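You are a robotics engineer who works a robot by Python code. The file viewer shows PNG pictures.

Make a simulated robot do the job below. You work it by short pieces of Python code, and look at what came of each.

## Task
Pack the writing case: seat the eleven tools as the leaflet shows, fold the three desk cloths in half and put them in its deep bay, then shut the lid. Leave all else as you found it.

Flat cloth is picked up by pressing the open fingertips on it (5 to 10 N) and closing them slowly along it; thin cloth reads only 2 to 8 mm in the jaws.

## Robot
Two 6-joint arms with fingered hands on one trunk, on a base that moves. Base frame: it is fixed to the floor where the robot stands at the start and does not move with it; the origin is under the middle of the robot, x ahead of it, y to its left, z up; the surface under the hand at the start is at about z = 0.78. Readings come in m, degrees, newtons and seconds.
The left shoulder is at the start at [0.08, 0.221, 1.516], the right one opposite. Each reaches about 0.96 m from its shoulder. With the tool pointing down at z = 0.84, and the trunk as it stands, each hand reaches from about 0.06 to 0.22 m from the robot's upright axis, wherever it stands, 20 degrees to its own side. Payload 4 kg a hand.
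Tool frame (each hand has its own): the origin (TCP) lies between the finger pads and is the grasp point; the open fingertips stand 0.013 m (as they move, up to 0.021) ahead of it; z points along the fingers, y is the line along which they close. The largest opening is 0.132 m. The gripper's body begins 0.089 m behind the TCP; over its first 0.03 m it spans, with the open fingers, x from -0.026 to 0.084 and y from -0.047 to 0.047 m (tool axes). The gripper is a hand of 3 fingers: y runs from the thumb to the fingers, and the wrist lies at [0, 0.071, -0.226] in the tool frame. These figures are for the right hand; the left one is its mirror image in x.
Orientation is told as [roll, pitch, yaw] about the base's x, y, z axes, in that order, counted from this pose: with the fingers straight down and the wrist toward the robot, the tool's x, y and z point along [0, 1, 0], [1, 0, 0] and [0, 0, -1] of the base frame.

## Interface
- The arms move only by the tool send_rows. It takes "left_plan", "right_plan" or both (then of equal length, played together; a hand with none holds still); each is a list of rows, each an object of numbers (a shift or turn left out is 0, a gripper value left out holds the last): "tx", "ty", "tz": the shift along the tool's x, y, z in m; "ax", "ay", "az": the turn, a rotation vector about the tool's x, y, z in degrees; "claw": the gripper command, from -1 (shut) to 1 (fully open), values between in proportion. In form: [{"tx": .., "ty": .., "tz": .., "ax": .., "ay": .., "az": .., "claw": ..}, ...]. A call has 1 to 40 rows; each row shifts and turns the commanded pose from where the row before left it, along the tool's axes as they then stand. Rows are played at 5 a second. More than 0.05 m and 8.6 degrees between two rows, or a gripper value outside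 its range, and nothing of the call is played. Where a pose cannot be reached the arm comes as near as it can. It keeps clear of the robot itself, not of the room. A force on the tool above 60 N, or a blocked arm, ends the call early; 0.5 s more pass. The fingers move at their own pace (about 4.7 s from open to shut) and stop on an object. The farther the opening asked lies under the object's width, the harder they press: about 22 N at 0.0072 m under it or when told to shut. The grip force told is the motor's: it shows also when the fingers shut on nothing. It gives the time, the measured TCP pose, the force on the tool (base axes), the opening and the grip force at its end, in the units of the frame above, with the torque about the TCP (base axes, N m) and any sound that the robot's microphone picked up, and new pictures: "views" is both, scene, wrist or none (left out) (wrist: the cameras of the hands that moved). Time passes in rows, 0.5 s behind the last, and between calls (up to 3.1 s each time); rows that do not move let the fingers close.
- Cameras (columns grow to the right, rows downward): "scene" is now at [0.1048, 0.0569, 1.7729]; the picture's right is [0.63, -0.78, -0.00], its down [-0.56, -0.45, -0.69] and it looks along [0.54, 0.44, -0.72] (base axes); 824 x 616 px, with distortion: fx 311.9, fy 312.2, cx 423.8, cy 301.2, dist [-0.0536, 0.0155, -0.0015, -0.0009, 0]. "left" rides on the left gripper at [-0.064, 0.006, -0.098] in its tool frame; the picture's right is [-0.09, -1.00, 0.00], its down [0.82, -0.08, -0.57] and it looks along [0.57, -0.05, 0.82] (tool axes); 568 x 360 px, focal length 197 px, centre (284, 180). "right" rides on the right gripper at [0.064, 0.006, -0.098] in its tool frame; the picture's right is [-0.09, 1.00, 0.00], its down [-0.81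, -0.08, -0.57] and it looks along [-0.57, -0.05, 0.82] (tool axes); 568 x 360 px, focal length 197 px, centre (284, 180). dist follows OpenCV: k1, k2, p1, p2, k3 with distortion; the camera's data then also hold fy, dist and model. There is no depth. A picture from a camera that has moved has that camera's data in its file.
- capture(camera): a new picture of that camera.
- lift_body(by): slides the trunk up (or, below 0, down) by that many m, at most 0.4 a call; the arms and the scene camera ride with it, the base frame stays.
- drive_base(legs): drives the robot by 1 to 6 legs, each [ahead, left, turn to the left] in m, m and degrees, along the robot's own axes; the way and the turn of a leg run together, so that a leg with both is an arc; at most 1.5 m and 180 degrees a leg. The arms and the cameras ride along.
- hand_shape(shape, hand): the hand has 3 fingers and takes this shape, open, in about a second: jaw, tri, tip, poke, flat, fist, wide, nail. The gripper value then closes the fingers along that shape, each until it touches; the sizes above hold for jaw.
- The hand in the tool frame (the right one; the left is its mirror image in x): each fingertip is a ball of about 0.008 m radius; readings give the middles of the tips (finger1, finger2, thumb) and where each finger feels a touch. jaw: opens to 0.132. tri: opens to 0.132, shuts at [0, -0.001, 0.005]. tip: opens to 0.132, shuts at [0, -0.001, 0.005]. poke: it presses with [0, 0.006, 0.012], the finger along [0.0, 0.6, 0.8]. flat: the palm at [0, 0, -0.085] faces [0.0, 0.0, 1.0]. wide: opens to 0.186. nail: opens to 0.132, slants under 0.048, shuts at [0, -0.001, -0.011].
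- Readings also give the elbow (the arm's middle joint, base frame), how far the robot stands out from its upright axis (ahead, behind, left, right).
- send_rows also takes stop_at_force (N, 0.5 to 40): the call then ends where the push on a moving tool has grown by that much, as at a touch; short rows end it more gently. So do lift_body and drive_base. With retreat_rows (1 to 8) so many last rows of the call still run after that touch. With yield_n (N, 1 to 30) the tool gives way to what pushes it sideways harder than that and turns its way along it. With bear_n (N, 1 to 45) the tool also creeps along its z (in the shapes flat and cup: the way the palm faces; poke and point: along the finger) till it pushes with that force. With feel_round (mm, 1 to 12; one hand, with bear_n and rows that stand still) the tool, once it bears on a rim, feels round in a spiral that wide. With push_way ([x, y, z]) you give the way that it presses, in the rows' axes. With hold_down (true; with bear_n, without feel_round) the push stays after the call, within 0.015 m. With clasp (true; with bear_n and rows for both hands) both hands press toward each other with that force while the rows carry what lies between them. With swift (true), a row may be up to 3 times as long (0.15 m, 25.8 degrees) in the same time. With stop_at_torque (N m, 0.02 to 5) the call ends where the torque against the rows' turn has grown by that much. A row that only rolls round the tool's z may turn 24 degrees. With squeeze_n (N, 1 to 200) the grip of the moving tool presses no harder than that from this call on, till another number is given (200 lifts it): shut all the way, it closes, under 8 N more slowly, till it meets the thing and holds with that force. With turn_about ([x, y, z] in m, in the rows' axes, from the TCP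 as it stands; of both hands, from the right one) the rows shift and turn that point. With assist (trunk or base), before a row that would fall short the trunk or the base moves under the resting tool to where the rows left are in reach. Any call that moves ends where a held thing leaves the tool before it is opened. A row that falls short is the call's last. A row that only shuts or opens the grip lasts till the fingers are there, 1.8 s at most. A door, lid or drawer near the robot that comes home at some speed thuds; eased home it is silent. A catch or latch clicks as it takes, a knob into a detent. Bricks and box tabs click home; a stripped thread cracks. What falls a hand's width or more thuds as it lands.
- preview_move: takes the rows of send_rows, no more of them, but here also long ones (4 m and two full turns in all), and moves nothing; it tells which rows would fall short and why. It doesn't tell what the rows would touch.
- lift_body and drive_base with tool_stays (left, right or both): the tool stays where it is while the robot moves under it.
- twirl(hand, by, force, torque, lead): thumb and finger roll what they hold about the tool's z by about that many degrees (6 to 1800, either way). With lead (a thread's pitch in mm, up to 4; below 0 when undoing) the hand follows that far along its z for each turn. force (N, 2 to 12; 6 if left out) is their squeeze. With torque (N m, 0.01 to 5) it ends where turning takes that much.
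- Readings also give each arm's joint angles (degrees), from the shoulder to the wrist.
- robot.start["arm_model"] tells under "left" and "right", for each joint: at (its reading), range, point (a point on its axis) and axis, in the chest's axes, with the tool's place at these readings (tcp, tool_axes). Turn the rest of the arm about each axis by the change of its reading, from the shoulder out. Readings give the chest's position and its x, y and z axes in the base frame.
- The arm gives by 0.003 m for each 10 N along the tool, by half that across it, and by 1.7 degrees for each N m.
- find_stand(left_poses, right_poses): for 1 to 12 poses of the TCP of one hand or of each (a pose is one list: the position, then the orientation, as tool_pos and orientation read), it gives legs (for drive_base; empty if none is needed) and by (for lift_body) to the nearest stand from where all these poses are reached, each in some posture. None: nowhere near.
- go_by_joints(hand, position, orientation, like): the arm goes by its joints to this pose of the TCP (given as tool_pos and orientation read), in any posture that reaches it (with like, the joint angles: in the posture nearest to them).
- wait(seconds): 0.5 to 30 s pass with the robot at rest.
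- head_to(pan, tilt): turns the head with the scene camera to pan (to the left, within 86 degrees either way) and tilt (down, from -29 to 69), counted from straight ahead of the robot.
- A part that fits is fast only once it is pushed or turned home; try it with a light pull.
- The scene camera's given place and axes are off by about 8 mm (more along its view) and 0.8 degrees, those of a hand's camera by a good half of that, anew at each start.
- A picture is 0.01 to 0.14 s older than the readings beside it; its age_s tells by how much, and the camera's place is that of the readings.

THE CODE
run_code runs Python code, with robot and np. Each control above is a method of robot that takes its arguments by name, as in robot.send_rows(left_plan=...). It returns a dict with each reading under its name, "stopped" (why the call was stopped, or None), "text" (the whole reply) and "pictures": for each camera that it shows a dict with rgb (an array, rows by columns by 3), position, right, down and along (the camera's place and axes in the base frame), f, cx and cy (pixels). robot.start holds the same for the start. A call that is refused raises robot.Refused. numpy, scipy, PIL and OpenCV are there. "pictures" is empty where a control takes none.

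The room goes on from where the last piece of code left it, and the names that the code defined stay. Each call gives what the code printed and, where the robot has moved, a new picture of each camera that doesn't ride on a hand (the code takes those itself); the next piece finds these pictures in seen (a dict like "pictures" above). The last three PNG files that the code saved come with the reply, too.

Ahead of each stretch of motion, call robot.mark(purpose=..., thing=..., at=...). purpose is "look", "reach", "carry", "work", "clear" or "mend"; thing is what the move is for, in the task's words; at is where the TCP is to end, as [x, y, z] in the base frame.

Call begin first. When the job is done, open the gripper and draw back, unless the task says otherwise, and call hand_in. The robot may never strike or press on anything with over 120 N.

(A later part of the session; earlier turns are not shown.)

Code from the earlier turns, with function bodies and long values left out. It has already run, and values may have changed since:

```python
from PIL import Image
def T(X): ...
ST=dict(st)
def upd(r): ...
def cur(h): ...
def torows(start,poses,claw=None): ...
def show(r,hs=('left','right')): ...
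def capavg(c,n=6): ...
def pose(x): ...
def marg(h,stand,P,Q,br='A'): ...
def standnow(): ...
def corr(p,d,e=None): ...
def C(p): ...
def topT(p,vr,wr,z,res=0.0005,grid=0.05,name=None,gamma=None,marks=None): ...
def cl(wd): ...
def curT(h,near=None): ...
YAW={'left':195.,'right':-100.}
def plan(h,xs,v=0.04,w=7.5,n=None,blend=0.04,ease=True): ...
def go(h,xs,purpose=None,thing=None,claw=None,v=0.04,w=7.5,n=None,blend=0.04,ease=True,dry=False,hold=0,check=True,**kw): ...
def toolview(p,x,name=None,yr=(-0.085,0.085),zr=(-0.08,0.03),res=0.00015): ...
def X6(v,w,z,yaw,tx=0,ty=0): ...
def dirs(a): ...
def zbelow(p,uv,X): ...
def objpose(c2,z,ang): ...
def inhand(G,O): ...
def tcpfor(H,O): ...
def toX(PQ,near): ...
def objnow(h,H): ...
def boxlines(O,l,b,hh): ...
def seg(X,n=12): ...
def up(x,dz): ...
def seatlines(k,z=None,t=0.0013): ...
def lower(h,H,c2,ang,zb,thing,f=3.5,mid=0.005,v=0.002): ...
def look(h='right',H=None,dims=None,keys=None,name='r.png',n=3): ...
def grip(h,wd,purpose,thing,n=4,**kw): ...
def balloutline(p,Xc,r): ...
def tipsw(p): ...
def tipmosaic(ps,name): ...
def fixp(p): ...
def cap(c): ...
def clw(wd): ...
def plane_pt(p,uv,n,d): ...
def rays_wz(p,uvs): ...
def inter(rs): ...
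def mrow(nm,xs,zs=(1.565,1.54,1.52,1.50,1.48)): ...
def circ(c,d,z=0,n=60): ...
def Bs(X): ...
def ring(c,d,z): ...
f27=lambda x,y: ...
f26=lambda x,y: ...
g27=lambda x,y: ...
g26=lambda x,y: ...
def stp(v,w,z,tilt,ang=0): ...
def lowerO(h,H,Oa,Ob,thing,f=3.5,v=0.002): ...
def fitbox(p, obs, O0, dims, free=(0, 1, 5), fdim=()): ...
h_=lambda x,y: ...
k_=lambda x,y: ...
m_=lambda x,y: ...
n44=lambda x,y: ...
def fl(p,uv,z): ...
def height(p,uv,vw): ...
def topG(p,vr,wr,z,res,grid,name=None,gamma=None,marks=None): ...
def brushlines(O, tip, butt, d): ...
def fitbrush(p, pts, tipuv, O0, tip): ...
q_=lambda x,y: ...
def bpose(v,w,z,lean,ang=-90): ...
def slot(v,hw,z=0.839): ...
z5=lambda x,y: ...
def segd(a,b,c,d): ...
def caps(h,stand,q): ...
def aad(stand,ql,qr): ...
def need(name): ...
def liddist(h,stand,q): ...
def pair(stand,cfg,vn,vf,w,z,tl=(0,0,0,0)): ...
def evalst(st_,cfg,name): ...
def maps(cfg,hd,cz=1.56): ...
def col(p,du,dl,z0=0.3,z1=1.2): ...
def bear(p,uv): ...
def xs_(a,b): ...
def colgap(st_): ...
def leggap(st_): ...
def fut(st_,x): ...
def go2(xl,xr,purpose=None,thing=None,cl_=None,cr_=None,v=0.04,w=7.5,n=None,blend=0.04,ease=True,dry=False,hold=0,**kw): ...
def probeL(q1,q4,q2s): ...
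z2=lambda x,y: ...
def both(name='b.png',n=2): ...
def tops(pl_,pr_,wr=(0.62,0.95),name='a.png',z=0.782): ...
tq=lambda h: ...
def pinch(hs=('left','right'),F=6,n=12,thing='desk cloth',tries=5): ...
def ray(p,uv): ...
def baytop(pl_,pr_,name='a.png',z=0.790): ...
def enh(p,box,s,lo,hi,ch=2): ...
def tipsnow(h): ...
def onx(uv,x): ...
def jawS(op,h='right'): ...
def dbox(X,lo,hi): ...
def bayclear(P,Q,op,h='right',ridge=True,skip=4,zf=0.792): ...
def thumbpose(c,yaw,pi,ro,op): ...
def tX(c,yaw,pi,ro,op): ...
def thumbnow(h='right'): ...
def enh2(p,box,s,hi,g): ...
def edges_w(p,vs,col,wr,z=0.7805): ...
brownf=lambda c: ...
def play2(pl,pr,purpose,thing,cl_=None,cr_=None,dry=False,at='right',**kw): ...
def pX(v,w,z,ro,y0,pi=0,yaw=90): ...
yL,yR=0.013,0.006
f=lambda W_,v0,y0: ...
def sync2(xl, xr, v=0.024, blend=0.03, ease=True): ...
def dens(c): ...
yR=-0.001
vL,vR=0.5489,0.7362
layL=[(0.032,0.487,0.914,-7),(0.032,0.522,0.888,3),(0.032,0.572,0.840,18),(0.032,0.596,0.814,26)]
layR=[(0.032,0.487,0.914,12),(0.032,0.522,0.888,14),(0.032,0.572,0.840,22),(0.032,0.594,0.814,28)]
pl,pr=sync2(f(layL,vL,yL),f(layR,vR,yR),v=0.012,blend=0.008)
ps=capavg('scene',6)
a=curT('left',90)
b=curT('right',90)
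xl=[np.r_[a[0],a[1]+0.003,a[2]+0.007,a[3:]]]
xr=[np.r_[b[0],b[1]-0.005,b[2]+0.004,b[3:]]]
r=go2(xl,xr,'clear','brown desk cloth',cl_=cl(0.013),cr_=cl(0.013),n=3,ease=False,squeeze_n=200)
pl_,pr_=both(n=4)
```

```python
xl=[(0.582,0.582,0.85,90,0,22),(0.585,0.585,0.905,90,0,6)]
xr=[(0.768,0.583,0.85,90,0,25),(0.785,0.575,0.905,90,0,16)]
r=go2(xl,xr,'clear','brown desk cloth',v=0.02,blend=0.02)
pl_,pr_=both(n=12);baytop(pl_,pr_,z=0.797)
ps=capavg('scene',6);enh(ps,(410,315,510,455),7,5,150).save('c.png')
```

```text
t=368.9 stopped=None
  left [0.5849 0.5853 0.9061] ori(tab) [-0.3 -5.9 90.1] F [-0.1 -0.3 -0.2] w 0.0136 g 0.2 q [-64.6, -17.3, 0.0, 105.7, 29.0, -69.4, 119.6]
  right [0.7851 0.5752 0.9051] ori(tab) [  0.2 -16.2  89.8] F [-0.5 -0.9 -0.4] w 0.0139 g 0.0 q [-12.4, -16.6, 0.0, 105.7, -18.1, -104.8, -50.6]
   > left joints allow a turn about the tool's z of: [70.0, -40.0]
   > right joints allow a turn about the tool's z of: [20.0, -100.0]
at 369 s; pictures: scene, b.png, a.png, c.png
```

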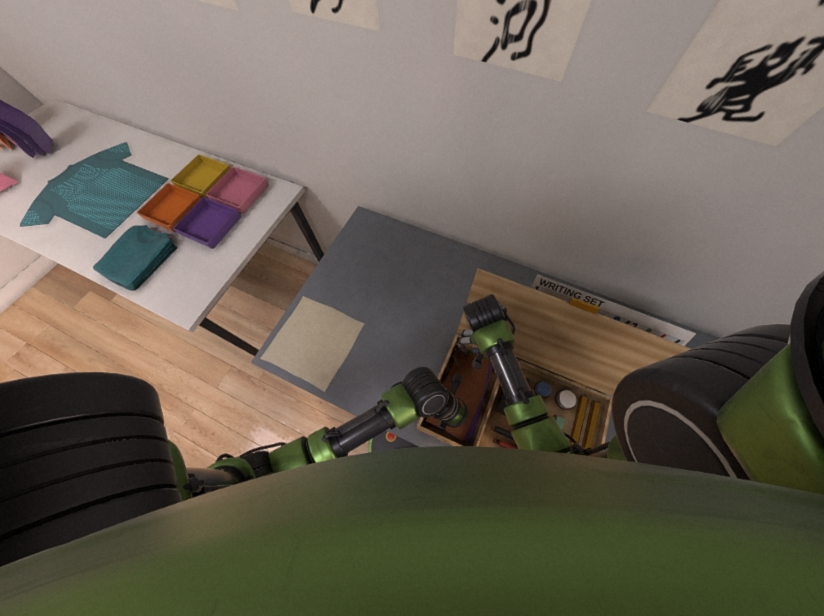

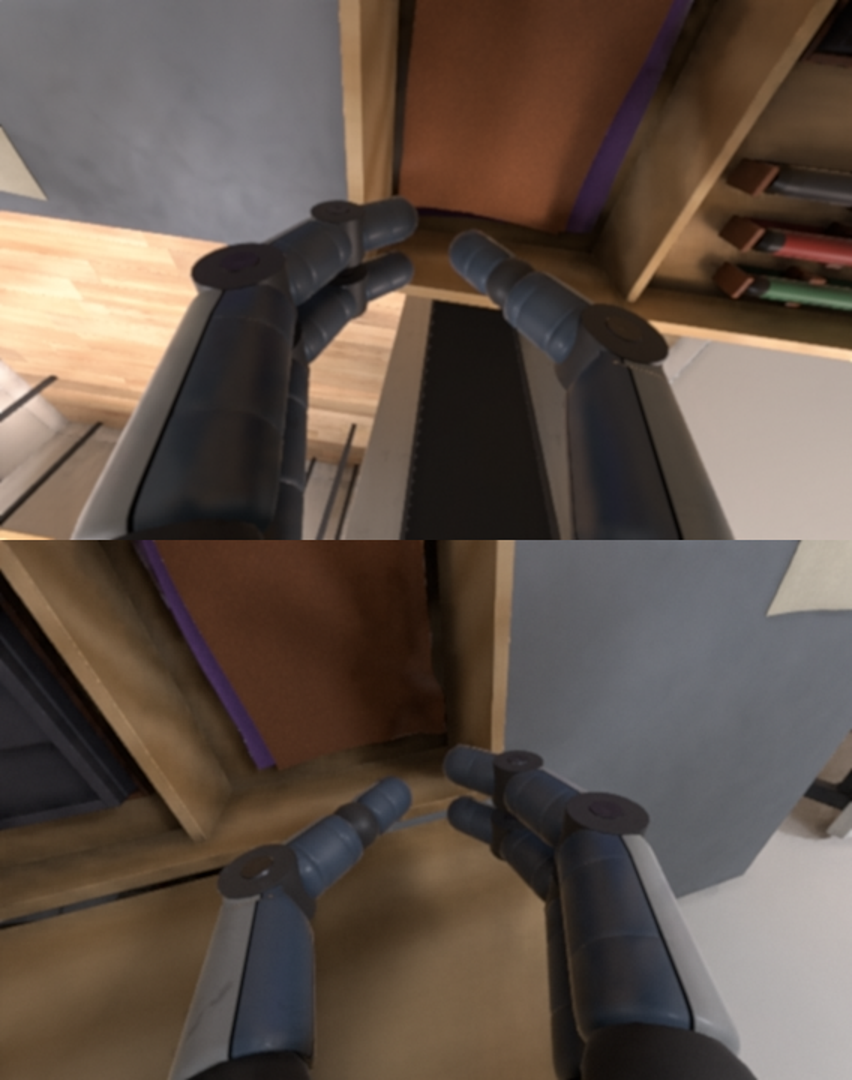

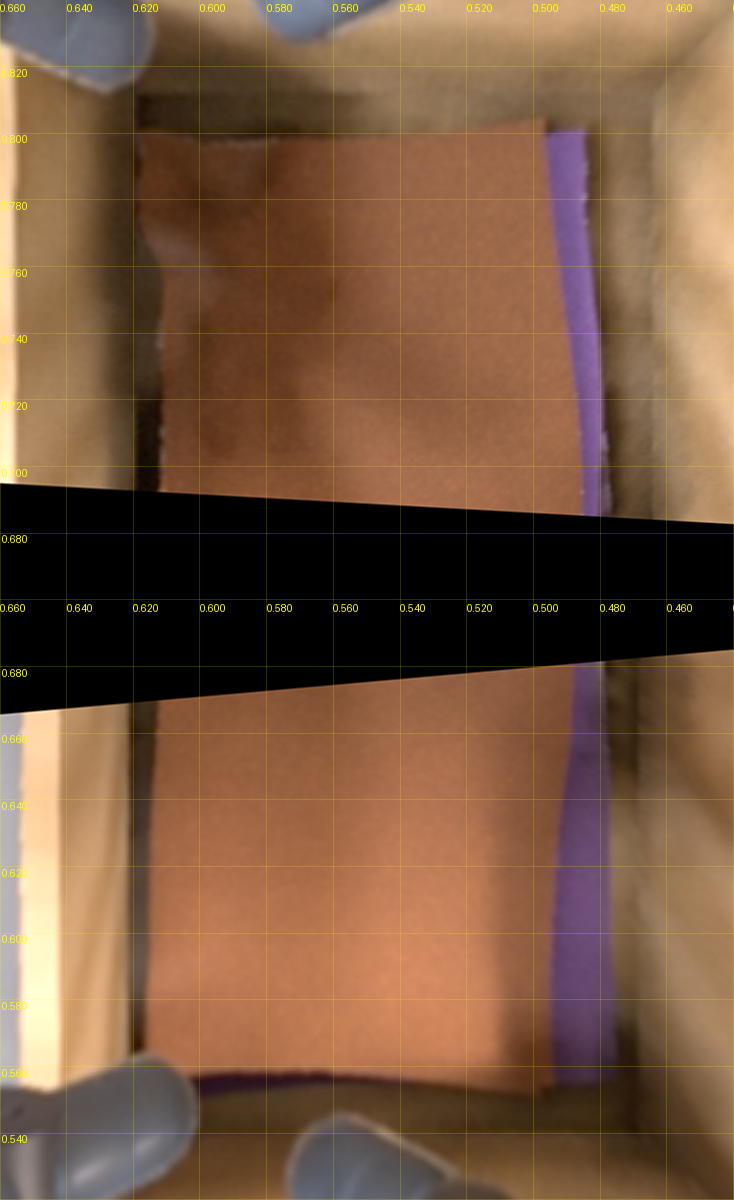

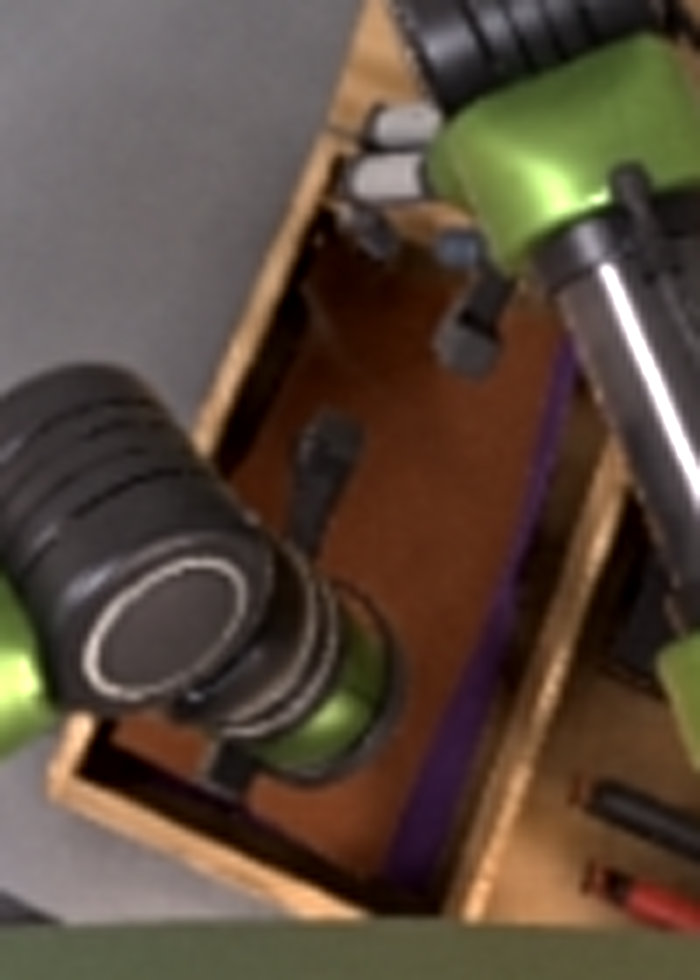

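```python
import inspect
print(curT('left'),curT('right'))
```

```text
[ 0.58488846  0.58532869  0.9061     90.06952939 -0.29126342  5.9004362 ] [ 0.78508216  0.57518715  0.9051     89.8498364   0.1501636  16.20052417]
at 369 s; pictures: none, as the robot has not moved
```

```python
ps_=capavg('scene',4)
Image.fromarray(ps_['rgb']).resize((1648,1232),Image.BICUBIC).save('s.png')
pl_,pr_=both()
topG(C(ps_),(0.46,0.86),(0.62,1.24),0.782,0.0006,0.02).save('a.png')
print(standnow(), YAW, tq('left'),tq('right'))
print(ST['left_joint_angles'] if 'left_joint_angles' in ST else [k for k in ST if 'left' in k])
```

```text
(np.float64(0.4052), np.float64(0.5543), 29.099999999999998, 1.555) {'left': np.float64(90.06952938655894), 'right': np.float64(89.8498364011611)} [ 0.045 -0.073 -0.02 ] [ 0.162 -0.079 -0.02 ]
['left_tool_pos', 'left_orientation', 'left_wrist_force', 'left_wrist_torque', 'left_gripper_width', 'left_grasp_force', 'left_shape', 'left_fingertips', 'left_joint angles', 'left_elbow', 'trunk travel left (down, up)', "left joints allow a turn about the tool's z of", 'left_mean force', 'stopped in row 7 (left hand)', 'stopped in row 1 (left hand)', 'left_touch']
at 369 s; pictures: s.png, b.png, a.png
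```

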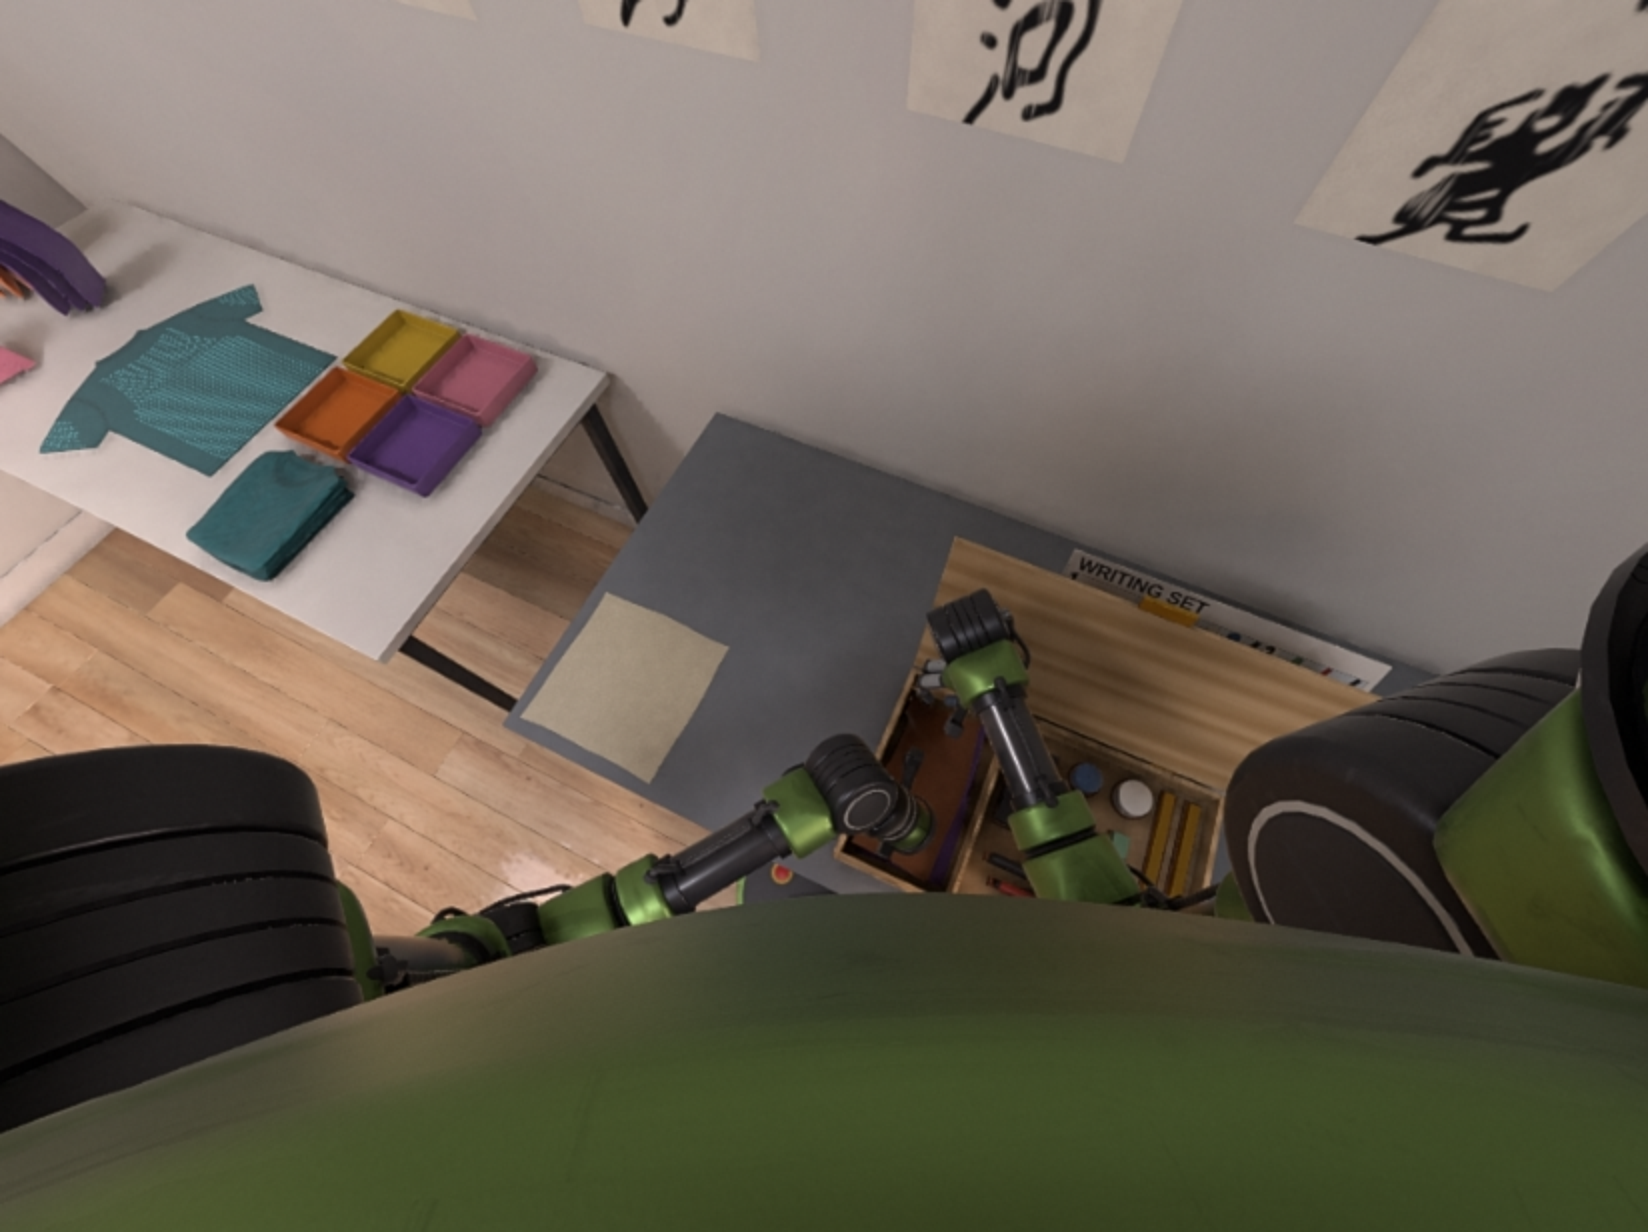

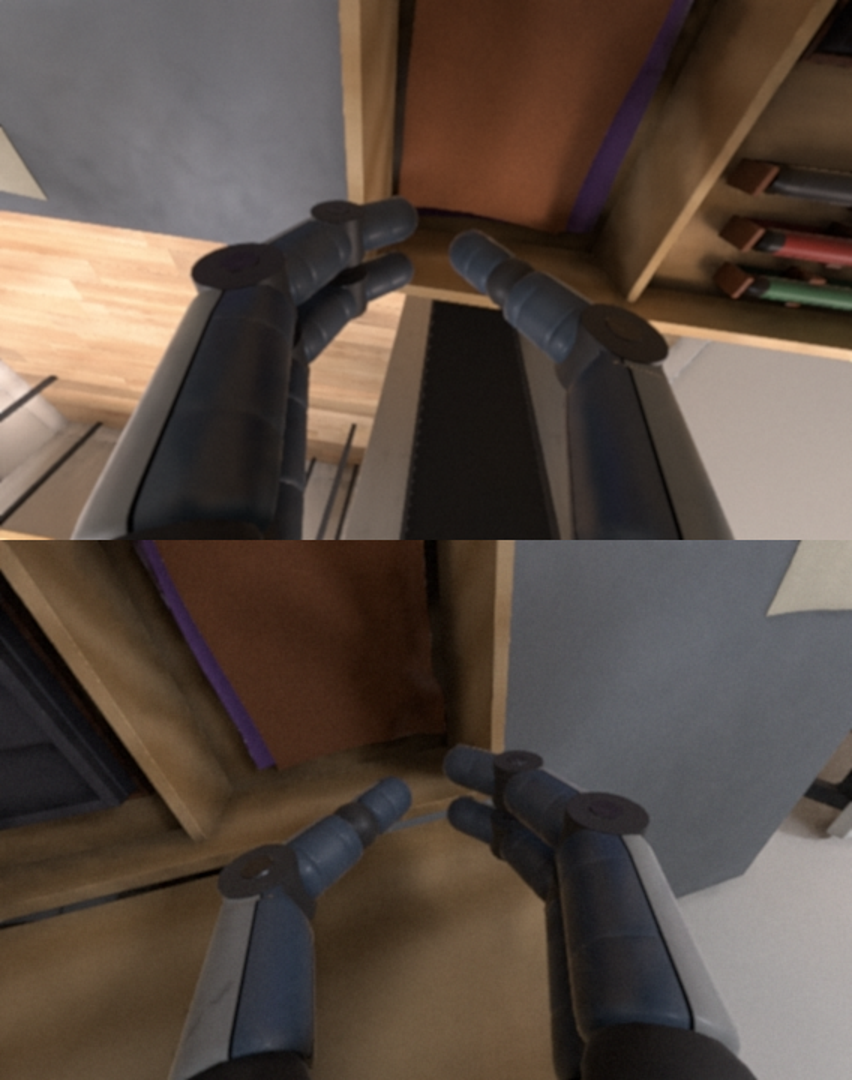

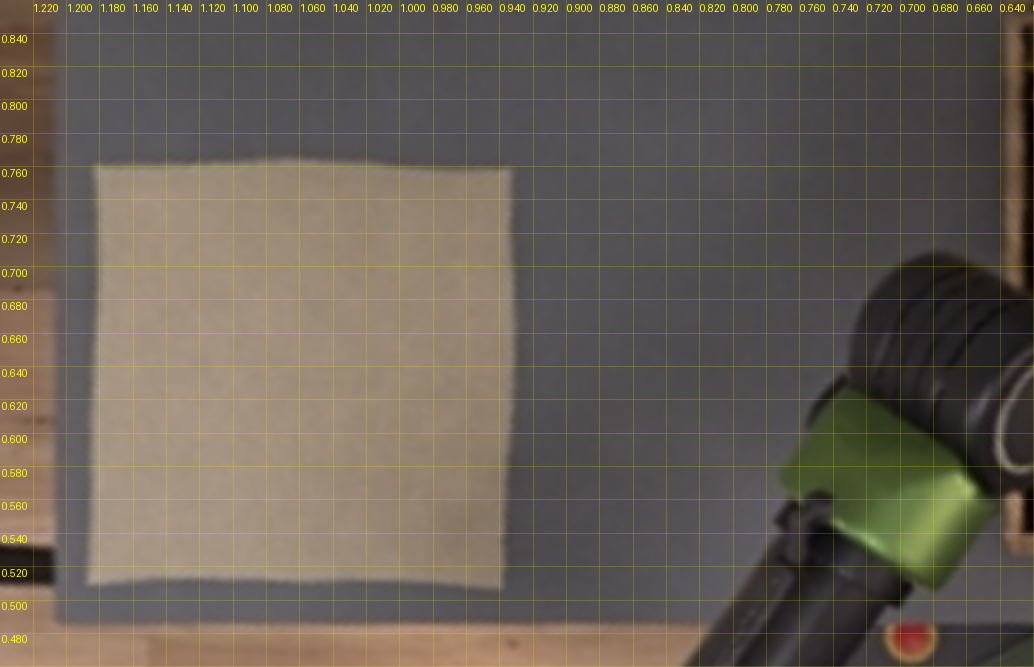

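```python
xs=[(0.60,0.70,0.905,90,0,3),(0.632,0.92,0.86,90,0,0.3),(0.638,0.985,0.812,90,0,0.3),(0.638,0.985,0.802,90,0,0.3)]
ps=go('left',xs,dry=True,v=0.045)
for p in ps[:8]: print(T(p[0]).round(3),{k:round(float(x),3) for k,x in bayclear(*p,0.032,'left',ridge=False,skip=0).items()})
for w_ in (0.985,0.9,0.8,0.72,0.71):
    P,Q=pose((0.638,w_,0.793,90,0,0.3));print(w_,marg('left',standnow(),P,Q)[0],{k:round(float(x),3) for k,x in bayclear(P,Q,0.032,'left',ridge=False,skip=0).items()})
```

```text
0 [0.587 0.604 0.906] [-0. -5. 90.] m40 [-60. -18. 107.  31. -72. 116.] [0.187 0.891 0.538]
1 [0.592 0.636 0.906] [-0. -5. 90.] m39 [-52. -20. 108.  33. -75. 108.] [0.183 0.89  0.572]
2 [0.597 0.677 0.905] [-0. -4. 90.] m35 [-42. -21. 109.  36. -80.  99.] [0.18  0.89  0.615]
3 [0.602 0.717 0.901] [-0. -3. 90.] m29 [-31. -21. 108.  37. -86.  90.] [0.186 0.887 0.657]
4 [0.608 0.757 0.893] [ 0. -2. 90.] m24 [-22. -20. 105.  37. -91.  81.] [0.198 0.879 0.698]
5 [0.614 0.797 0.885] [ 0. -2. 90.] m19 [-13. -17. 102.  36. -96.  74.] [0.217 0.871 0.739]
6 [0.62  0.837 0.877] [ 0. -1. 90.] m15 [  -5.  -14.   98.   35. -100.   67.] [0.24  0.863 0.779]
7 [0.626 0.877 0.869] [ 0. -1. 90.] m12 [   2.  -10.   93.   34. -103.   61.] [0.268 0.855 0.82 ]
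8 [0.631 0.916 0.859] [ 0. -0. 90.] m10 [   8.   -6.   87.   32. -105.   55.] [0.298 0.845 0.86 ]
9 [0.635 0.951 0.837] [ 0. -0. 90.] m11 [  12.   -1.   78.   30. -104.   49.] [0.324 0.823 0.895]
10 [0.637 0.976 0.817] [ 0. -0. 90.] m14 [  14.    4.   69.   28. -101.   45.] [0.341 0.803 0.921]
11 [0.638 0.985 0.802] [ 0. -0. 90.] m16 [ 15.   6.  64.  27. -99.  43.] [0.346 0.788 0.929]
12 every row is in reach
left fingertips at the last pose, as now bent (base frame): [[0.215, 1.173, 0.797], [0.193, 1.163, 0.797], [0.215, 1.14, 0.798]]
[0.587 0.604 0.906] {'back': 0.201, 'left': 0.032, 'front': 0.047, 'div': 0.114, 'lid': 0.187, 'floor': 0.099}
[0.592 0.636 0.906] {'back': 0.197, 'left': 0.029, 'front': 0.057, 'div': 0.141, 'lid': 0.183, 'floor': 0.099}
[0.597 0.677 0.905] {'back': 0.198, 'left': 0.034, 'front': 0.065, 'div': 0.176, 'lid': 0.18, 'floor': 0.099}
[0.602 0.717 0.901] {'back': 0.204, 'left': 0.062, 'front': 0.087, 'div': 0.211, 'lid': 0.186, 'floor': 0.096}
[0.608 0.757 0.893] {'back': 0.214, 'left': 0.09, 'front': 0.113, 'div': 0.245, 'lid': 0.198, 'floor': 0.088}
[0.614 0.797 0.885] {'back': 0.229, 'left': 0.121, 'front': 0.141, 'div': 0.281, 'lid': 0.217, 'floor': 0.08}
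[0.62  0.837 0.877] {'back': 0.244, 'left': 0.154, 'front': 0.173, 'div': 0.318, 'lid': 0.24, 'floor': 0.072}
[0.626 0.877 0.869] {'back': 0.265, 'left': 0.19, 'front': 0.208, 'div': 0.356, 'lid': 0.268, 'floor': 0.064}
0.985 17.782803210036604 {'back': 0.34, 'left': 0.292, 'front': 0.308, 'div': 0.459, 'lid': 0.344, 'floor': -0.012}
0.9 18.682908646422277 {'back': 0.27, 'left': 0.207, 'front': 0.229, 'div': 0.374, 'lid': 0.274, 'floor': -0.012}
0.8 31.010037795686344 {'back': 0.189, 'left': 0.107, 'front': 0.144, 'div': 0.274, 'lid': 0.19, 'floor': -0.012}
0.72 41.07762180771857 {'back': 0.129, 'left': 0.027, 'front': 0.092, 'div': 0.194, 'lid': 0.137, 'floor': -0.012}
0.71 42.39675304900601 {'back': 0.123, 'left': 0.017, 'front': 0.087, 'div': 0.184, 'lid': 0.131, 'floor': -0.012}
at 369 s; pictures: scene
```

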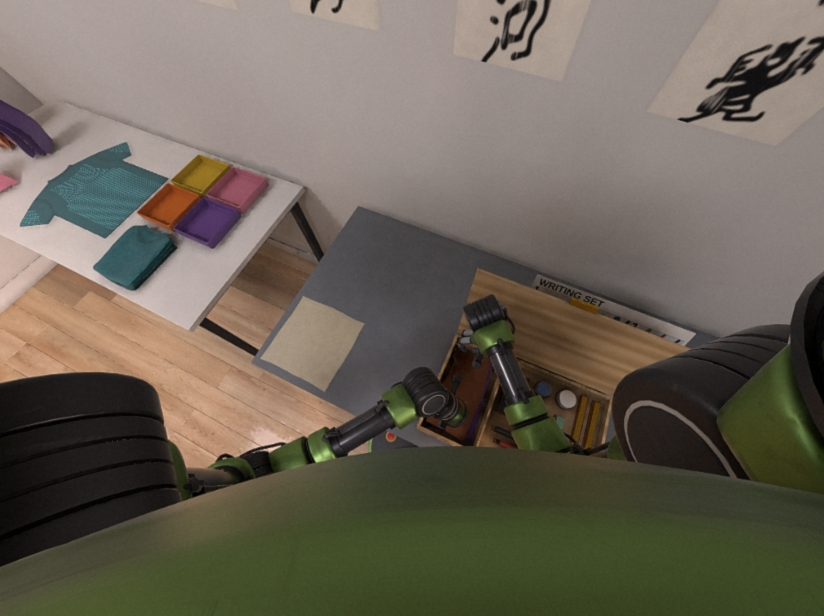

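```python
xs=[(0.60,0.70,0.905,90,0,3),(0.632,0.91,0.862,90,0,0.3),(0.638,0.985,0.820,90,0,0.3),(0.638,0.985,0.802,90,0,0.3)]
r=go('left',xs,'reach','cream desk cloth',claw=cl(0.048),v=0.042)
print(r['left_fingertips'],tq('left'))
p=capavg('left',2);Image.fromarray(p['rgb']).resize((1136,720),Image.BICUBIC).save('b.png')
```

```text
t=372.3 stopped=None
  left [0.6384 0.9853 0.8018] ori(tab) [ 0.2 -0.5 89.8] F [ 0.3 -0.6  0.3] w 0.0481 g 0.1 q [15.4, 5.6, 0.0, 63.7, 27.0, -98.4, 42.3]
   > left joints allow a turn about the tool's z of: [230.0, -120.0]
[[-0.0121, 0.0321, 0.0039], [0.0123, 0.0321, 0.0048], [-0.0001, -0.0332, 0.0043]] [ 0.117 -0.006 -0.01 ]
at 372 s; pictures: scene, b.png
```

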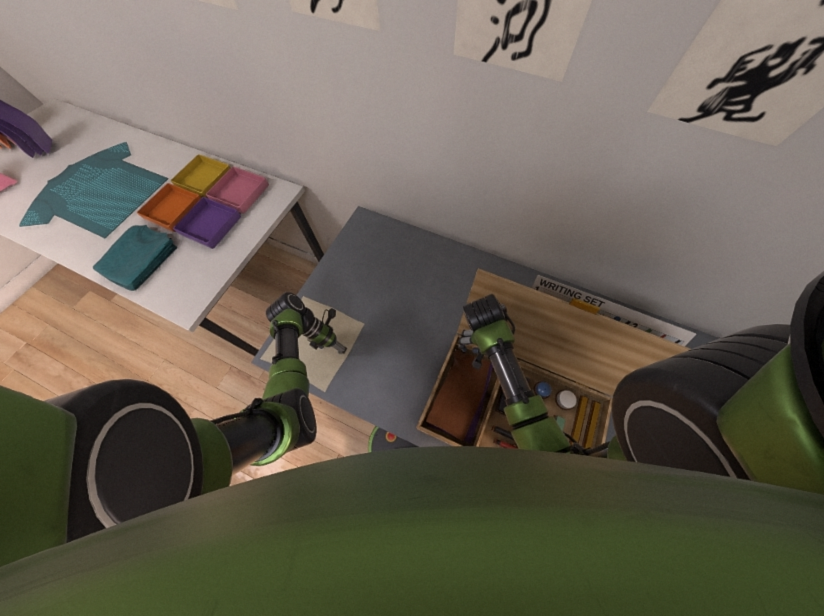

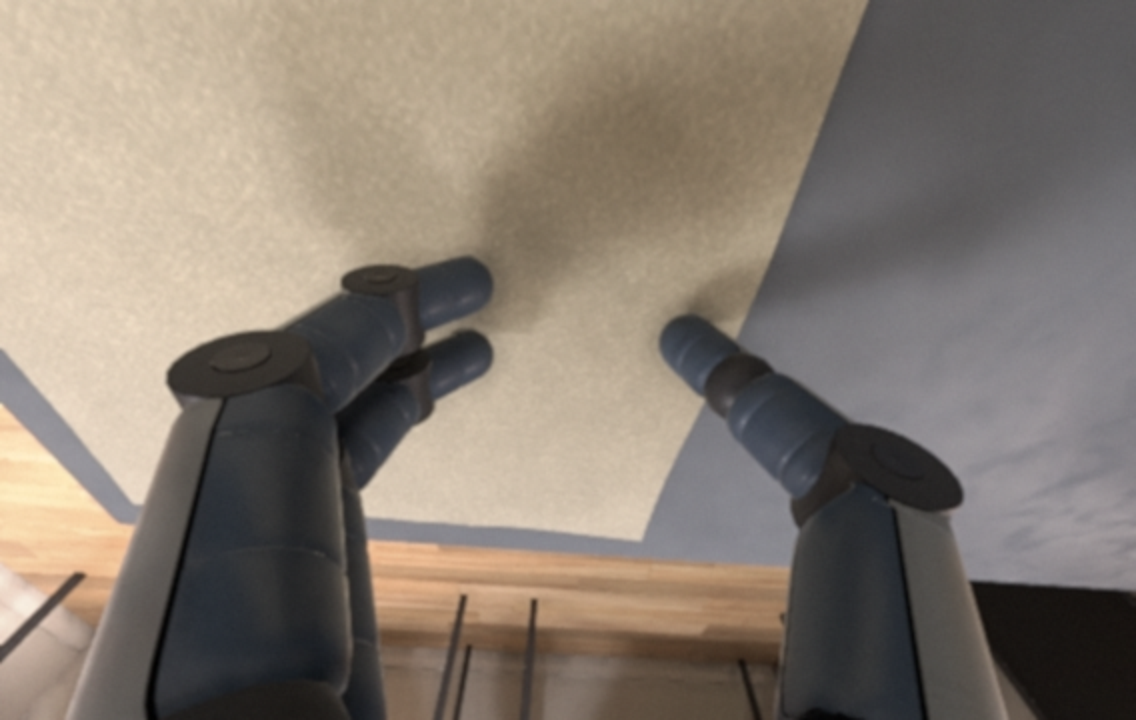

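```python
r=go('left',[(0.638,0.985,0.7932,90,0,0.3)],'work','cream desk cloth',n=2,hold=1,ease=False)
print(r['left_fingertips'],tq('left'),r.get('left_touch'))
```

```text
t=373.1 stopped=None
  left [0.6382 0.9838 0.795 ] ori(tab) [ 0.2 -0.3 89.8] F [ 0.8 -0.8  4.5] w 0.0484 g 0.1 q [15.4, 6.2, 0.0, 61.5, 27.1, -97.2, 41.5]
   > left joints allow a turn about the tool's z of: [230.0, -120.0]
[[-0.0121, 0.0321, 0.0039], [0.0123, 0.0321, 0.0048], [-0.0001, -0.0332, 0.0043]] [-0.061  0.036  0.   ] None
at 373 s; pictures: scene
```

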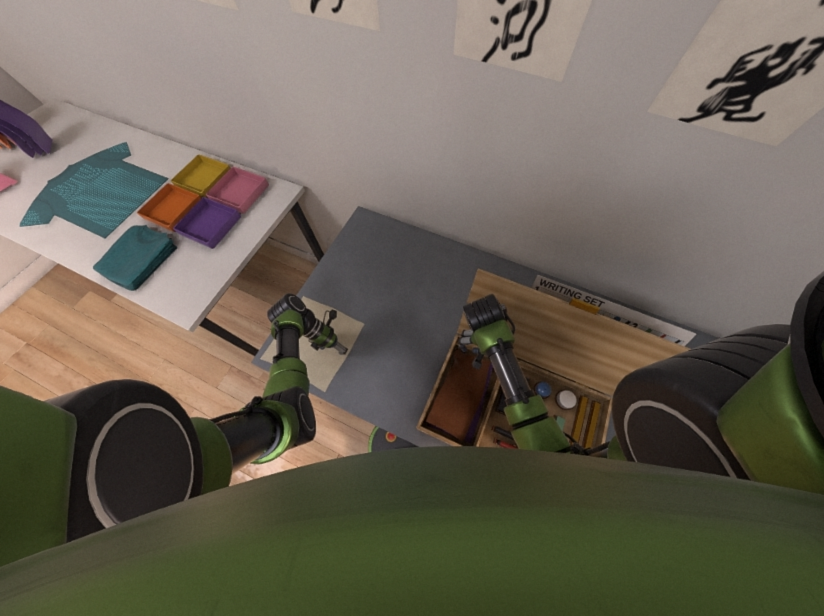

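```python
a0=pose((0.638,0.985,0.7932,90,0,0.3))
sp=np.array([0.3,0.6,0.9,1,1,1,1,1,1,1,0.9,0.6,0.3]);s=np.cumsum(sp)/sp.sum()
ps=[pose((0.638,0.985-0.273*t,0.7932-0.0004*min(1,t*8),90,0,0.3)) for t in s]
rows=torows(a0,ps,None)
print(robot.preview_move(left_plan=rows)['text'][:200]); print(rows[0],rows[4])
```

```text
every row is in reach
left fingertips at the last pose, as now bent (base frame): [[0.313, 0.936, 0.788], [0.291, 0.927, 0.788], [0.327, 0.872, 0.789]]
{'tx': 4.731794625736879e-17, 'ty': -0.007726783383051241, 'tz': 5.010956629849487e-05, 'ax': 0.0, 'ay': 0.0, 'az': 0.0} {'tx': 3.294687764684704e-17, 'ty': -0.02575436394184423, 'tz': -0.00013485076660165585, 'ax': 0.0, 'ay': 0.0, 'az': 0.0}
at 373 s; pictures: scene
```

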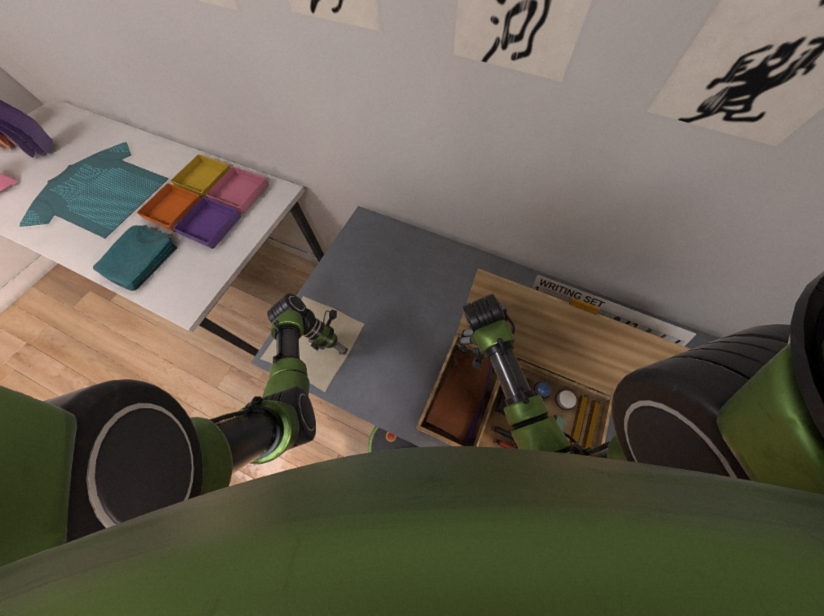

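```python
robot.mark(purpose='work',thing='cream desk cloth',at=[float(x) for x in ps[-1][0]])
r=upd(robot.send_rows(left_plan=rows));show(r,('left',));print(tq('left'))
ps_=capavg('scene',3);p=capavg('left',2)
topG(C(ps_),(0.46,0.86),(0.58,1.10),0.782,0.0006,0.02).save('a.png')
Image.fromarray(p['rgb']).resize((1136,720),Image.BICUBIC).save('b.png')
```

```text
t=376.2 stopped=None
  left [0.6391 0.7121 0.7947] ori(tab) [-0.  -0.3 89.8] F [0.6 3.9 5.1] w 0.0481 g 0.2 q [-30.2, -10.9, 0.0, 79.8, 41.8, -73.3, 76.7]
   > left_touch: [-, -, [-0.0007, -0.0359, 0.0149]]
   > left joints allow a turn about the tool's z of: [270.0, -60.0]
[ 0.001  0.054 -0.02 ]
at 376 s; pictures: scene, a.png, b.png
```

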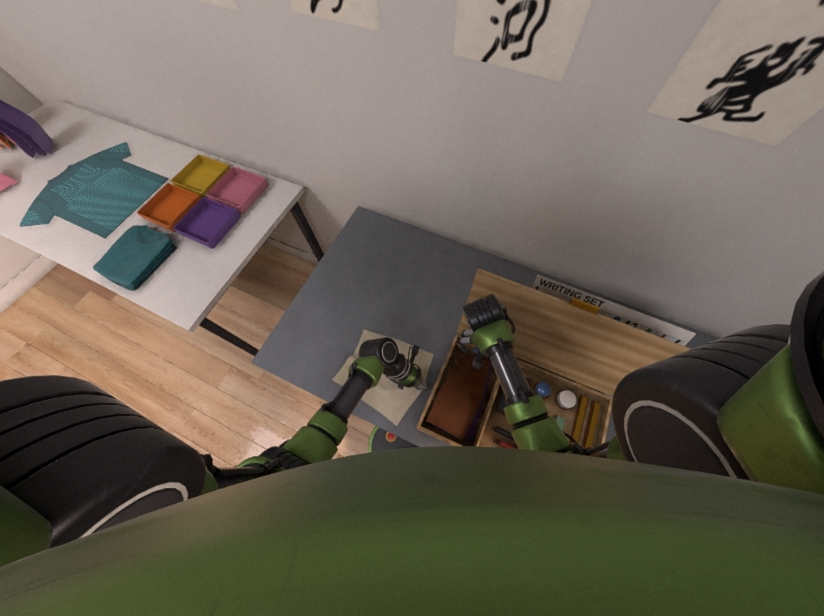

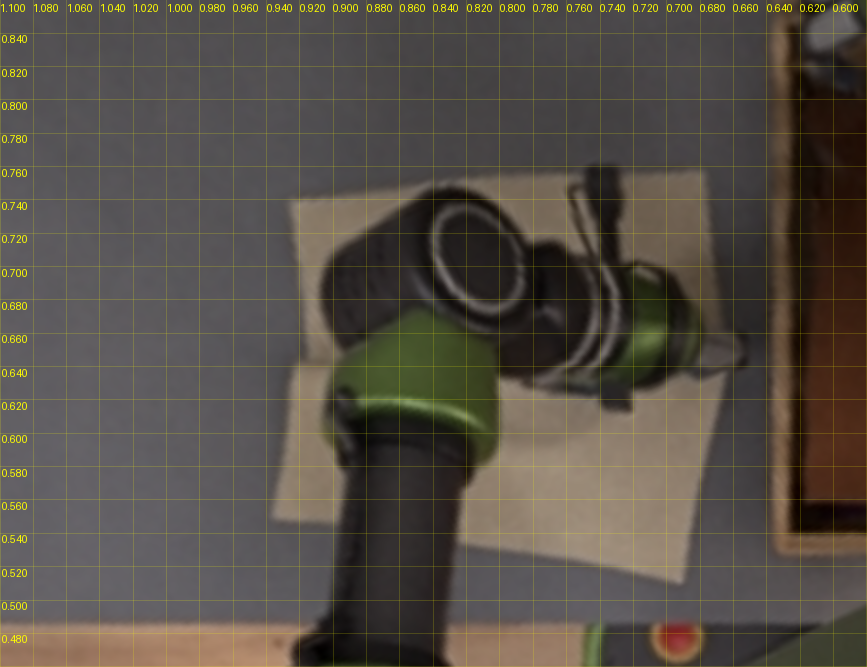

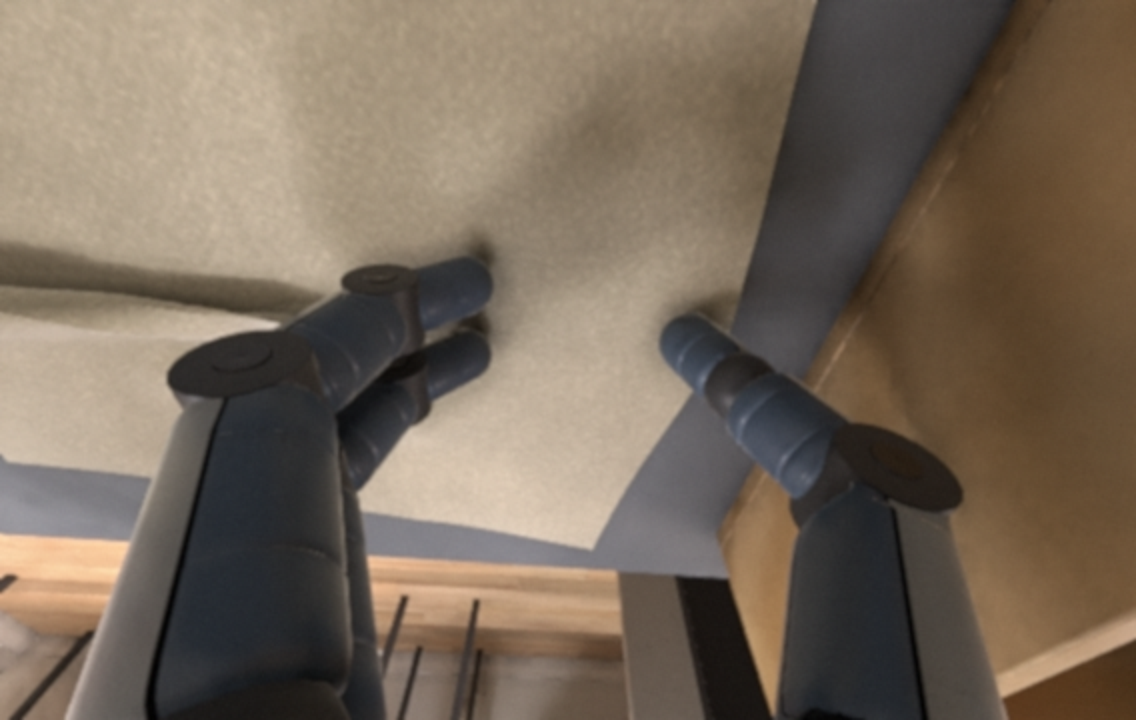

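```python
xl=[(0.639,0.712,0.835,90,0,0.3),(0.60,0.80,0.86,86,0,0),(0.578,0.88,0.84,81,0,-0.3),(0.578,0.88,0.825,81,0,-0.3)]
xr=[(0.78,0.60,0.915,90,0,19),(0.765,0.70,0.912,91,0,21),(0.735,0.79,0.865,94,0,8),(0.725,0.80,0.83,94,0,1)]
pl,pr=sync2(xl,xr,v=0.028)
play2(pl,pr,None,None,dry=True)
for p in pr: print(T(p[0]).round(3),{k:round(float(x),3) for k,x in bayclear(*p,0.05,'right',ridge=False,skip=0).items()})
for x in [(0.725,0.80,0.794,94,0,0.75),(0.735,0.80,0.794,90,0,0.75)]:
    print(marg('right',standnow(),*pose(x)))
```

```text
0 L [0.639 0.712 0.81 ] [90. -0.  0.] m40 | R [0.783 0.584 0.909] [90.  0. 17.] m10 aa 0.106 lid 0.034
1 L [0.637 0.716 0.832] [90. -0.  0.] m36 | R [0.78  0.602 0.914] [90.  0. 19.] m10 aa 0.091 lid 0.038
2 L [0.628 0.736 0.842] [89.  0.  0.] m32 | R [0.776 0.628 0.914] [90.  0. 20.] m9 aa 0.088 lid 0.042
3 L [0.618 0.76  0.849] [88.  0.  0.] m27 | R [0.772 0.655 0.913] [91. -0. 20.] m9 aa 0.088 lid 0.046
4 L [0.607 0.784 0.856] [87.  0.  0.] m22 | R [0.768 0.682 0.912] [91. -0. 21.] m8 aa 0.089 lid 0.050
5 L [0.598 0.808 0.858] [85.  0. -0.] m18 | R [0.762 0.709 0.907] [91.  0. 20.] m8 aa 0.088 lid 0.058
6 L [0.592 0.831 0.852] [84.  0. -0.] m14 | R [0.753 0.735 0.894] [92.  0. 16.] m6 aa 0.081 lid 0.078
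7 L [0.585 0.854 0.847] [83. -0. -0.] m6 | R [0.745 0.76  0.88 ] [93.  0. 12.] m5 aa 0.073 lid 0.104
8 L [0.579 0.875 0.84 ] [81. -0. -0.] m8 | R [0.736 0.785 0.866] [94.  0.  8.] m6 aa 0.060 lid 0.127
9 L [0.578 0.88  0.831] [81.  0. -0.] m9 | R [0.729 0.796 0.844] [94.  0.  4.] m8 aa 0.042 lid 0.140
10 L [0.578 0.88  0.825] [81.  0. -0.] m9 | R [0.725 0.8   0.83 ] [94.  0.  1.] m11 aa 0.029 lid 0.147
11 every row is in reach
[0.783 0.584 0.909] {'back': 0.037, 'left': 0.042, 'front': 0.214, 'div': 0.087, 'lid': 0.039, 'floor': 0.095}
[0.78  0.602 0.914] {'back': 0.042, 'left': 0.048, 'front': 0.214, 'div': 0.102, 'lid': 0.044, 'floor': 0.099}
[0.776 0.628 0.914] {'back': 0.045, 'left': 0.035, 'front': 0.21, 'div': 0.121, 'lid': 0.052, 'floor': 0.099}
[0.772 0.655 0.913] {'back': 0.047, 'left': 0.026, 'front': 0.207, 'div': 0.141, 'lid': 0.058, 'floor': 0.097}
[0.768 0.682 0.912] {'back': 0.054, 'left': 0.032, 'front': 0.203, 'div': 0.162, 'lid': 0.063, 'floor': 0.096}
[0.762 0.709 0.907] {'back': 0.065, 'left': 0.043, 'front': 0.2, 'div': 0.184, 'lid': 0.068, 'floor': 0.091}
[0.753 0.735 0.894] {'back': 0.079, 'left': 0.056, 'front': 0.195, 'div': 0.206, 'lid': 0.08, 'floor': 0.08}
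[0.745 0.76  0.88 ] {'back': 0.096, 'left': 0.072, 'front': 0.196, 'div': 0.23, 'lid': 0.097, 'floor': 0.069}
[0.736 0.785 0.866] {'back': 0.115, 'left': 0.09, 'front': 0.2, 'div': 0.254, 'lid': 0.117, 'floor': 0.056}
[0.729 0.796 0.844] {'back': 0.126, 'left': 0.098, 'front': 0.2, 'div': 0.265, 'lid': 0.13, 'floor': 0.038}
[0.725 0.8   0.83 ] {'back': 0.132, 'left': 0.103, 'front': 0.199, 'div': 0.27, 'lid': 0.136, 'floor': 0.025}
(np.float64(3.1099944937572075), array([-44.37108752,  31.26938583,   0.        ,  22.44284928, -12.63585715, -91.09472705, -16.53576716]))
(-99, None)
at 376 s; pictures: scene
```

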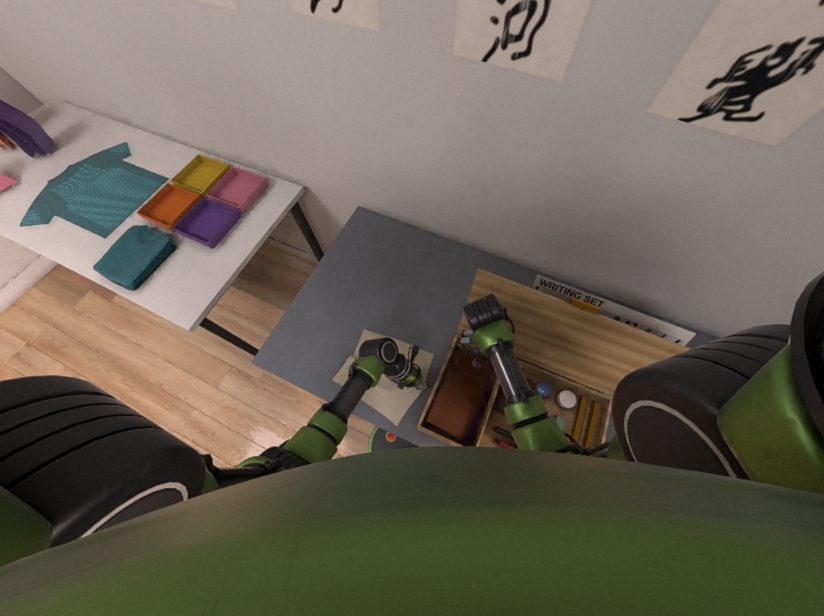

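```python
st=standnow()
for dz in (0,-0.01,-0.02,-0.03):
    s2=(st[0],st[1],st[2],st[3]+dz)
    out=[]
    for h,x in [('right',(0.722,0.80,0.793,94,0,0.75)),('right',(0.728,0.787,0.793,90,0,0.75)),('left',(0.572,0.88,0.793,81,0,0)),('left',(0.535,0.865,0.793,90,0,0)),('left',(0.538,0.787,0.793,90,0,0.3)),('left',(0.572,0.88,0.825,81,0,0))]:
        out.append(round(float(marg(h,s2,*pose(x))[0]),1))
    y0=-0.001
    wl=f([(0,0.765,0.957,10),(0,0.69,0.995,10),(0,0.595,0.995,4),(0,0.53,0.958,-6),(0,0.486,0.934,-9)],0.56,y0)
    wr=f([(0,0.765,0.957,28),(0,0.69,0.995,33),(0,0.595,0.995,30),(0,0.53,0.958,19),(0,0.486,0.934,13)],0.75,y0)
    print(dz,out,[round(float(marg('left',s2,*pose(x))[0])) for x in wl],[round(float(marg('right',s2,*pose(x))[0])) for x in wr])
def aa(xl,xr):
    return aad(st,marg('left',st,*pose(xl))[1],marg('right',st,*pose(xr))[1])
print(aa((0.542,0.785,0.794,90,0,0.3),(0.732,0.78,0.794,90,0,0.75)),aa((0.572,0.88,0.794,81,0,0),(0.722,0.80,0.794,94,0,0.75)))
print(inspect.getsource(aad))
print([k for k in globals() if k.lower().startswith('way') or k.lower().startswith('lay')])
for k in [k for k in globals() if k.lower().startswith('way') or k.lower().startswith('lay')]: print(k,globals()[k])
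```

```text
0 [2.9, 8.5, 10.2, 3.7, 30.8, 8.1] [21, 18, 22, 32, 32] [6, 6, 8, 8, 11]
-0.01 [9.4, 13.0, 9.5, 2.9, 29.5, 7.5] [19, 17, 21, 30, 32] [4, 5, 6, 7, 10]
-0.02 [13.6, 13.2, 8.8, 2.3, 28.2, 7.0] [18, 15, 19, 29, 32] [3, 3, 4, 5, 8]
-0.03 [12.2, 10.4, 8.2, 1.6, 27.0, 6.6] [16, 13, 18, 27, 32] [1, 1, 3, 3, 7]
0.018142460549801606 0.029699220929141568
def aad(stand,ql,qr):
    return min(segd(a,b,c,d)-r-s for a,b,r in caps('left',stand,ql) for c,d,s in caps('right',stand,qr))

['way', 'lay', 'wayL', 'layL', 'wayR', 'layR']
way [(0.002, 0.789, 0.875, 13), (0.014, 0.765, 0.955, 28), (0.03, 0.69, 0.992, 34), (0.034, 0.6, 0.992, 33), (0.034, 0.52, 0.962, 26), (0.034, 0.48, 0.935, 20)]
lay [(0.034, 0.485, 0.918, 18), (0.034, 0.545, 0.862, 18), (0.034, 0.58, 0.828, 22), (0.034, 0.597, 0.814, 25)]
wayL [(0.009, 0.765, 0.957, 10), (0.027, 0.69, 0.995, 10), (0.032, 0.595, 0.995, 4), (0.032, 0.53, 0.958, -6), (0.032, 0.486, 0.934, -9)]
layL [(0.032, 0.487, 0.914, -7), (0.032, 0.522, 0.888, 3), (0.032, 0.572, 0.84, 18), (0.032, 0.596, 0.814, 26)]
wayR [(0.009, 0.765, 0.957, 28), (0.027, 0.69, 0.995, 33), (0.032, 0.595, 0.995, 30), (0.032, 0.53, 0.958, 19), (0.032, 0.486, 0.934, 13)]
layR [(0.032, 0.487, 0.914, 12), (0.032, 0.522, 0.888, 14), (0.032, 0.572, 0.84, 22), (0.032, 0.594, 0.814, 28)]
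at 376 s; pictures: none, as the robot has not moved
```

```python
xl=[(0.639,0.712,0.835,90,0,0.3),(0.60,0.79,0.858,87,0,0),(0.572,0.868,0.84,83,0,-0.3),(0.570,0.872,0.818,82,0,-0.3)]
xr=[(0.78,0.60,0.915,90,0,19),(0.765,0.70,0.912,91,0,21),(0.733,0.785,0.862,93,0,8),(0.724,0.796,0.822,93,0,0.75)]
pl,pr=sync2(xl,xr,v=0.028)
r=play2(pl,pr,'mend','cream desk cloth',cl_=cl(0.055),cr_=lambda i,n:cl(0.0137) if i<3 else cl(0.055),at='left')
print(tq('left'),tq('right'))
pl_,pr_=both();tops(pl_,pr_,wr=(0.64,0.97))
```

```text
t=379.8 stopped=None
  left [0.5685 0.8706 0.8163] ori(tab) [-0.1  0.5 82. ] F [ 0.6 -0.6  0.2] w 0.0548 g 0.1 q [7.2, -13.9, 0.0, 86.2, 28.3, -101.6, 44.0]
  right [0.7237 0.7954 0.8216] ori(tab) [-0.2 -0.9 93.3] F [ 0.1 -0.  -0.4] w 0.0548 g 0.0 q [-44.4, 23.8, 0.0, 41.4, -12.8, -102.2, -18.1]
   > left joints allow a turn about the tool's z of: [70.0, -110.0]
   > right joints allow a turn about the tool's z of: [200.0, -150.0]
[0.101 0.034 0.   ] [0.012 0.028 0.   ]
at 380 s; pictures: scene, b.png, a.png
```

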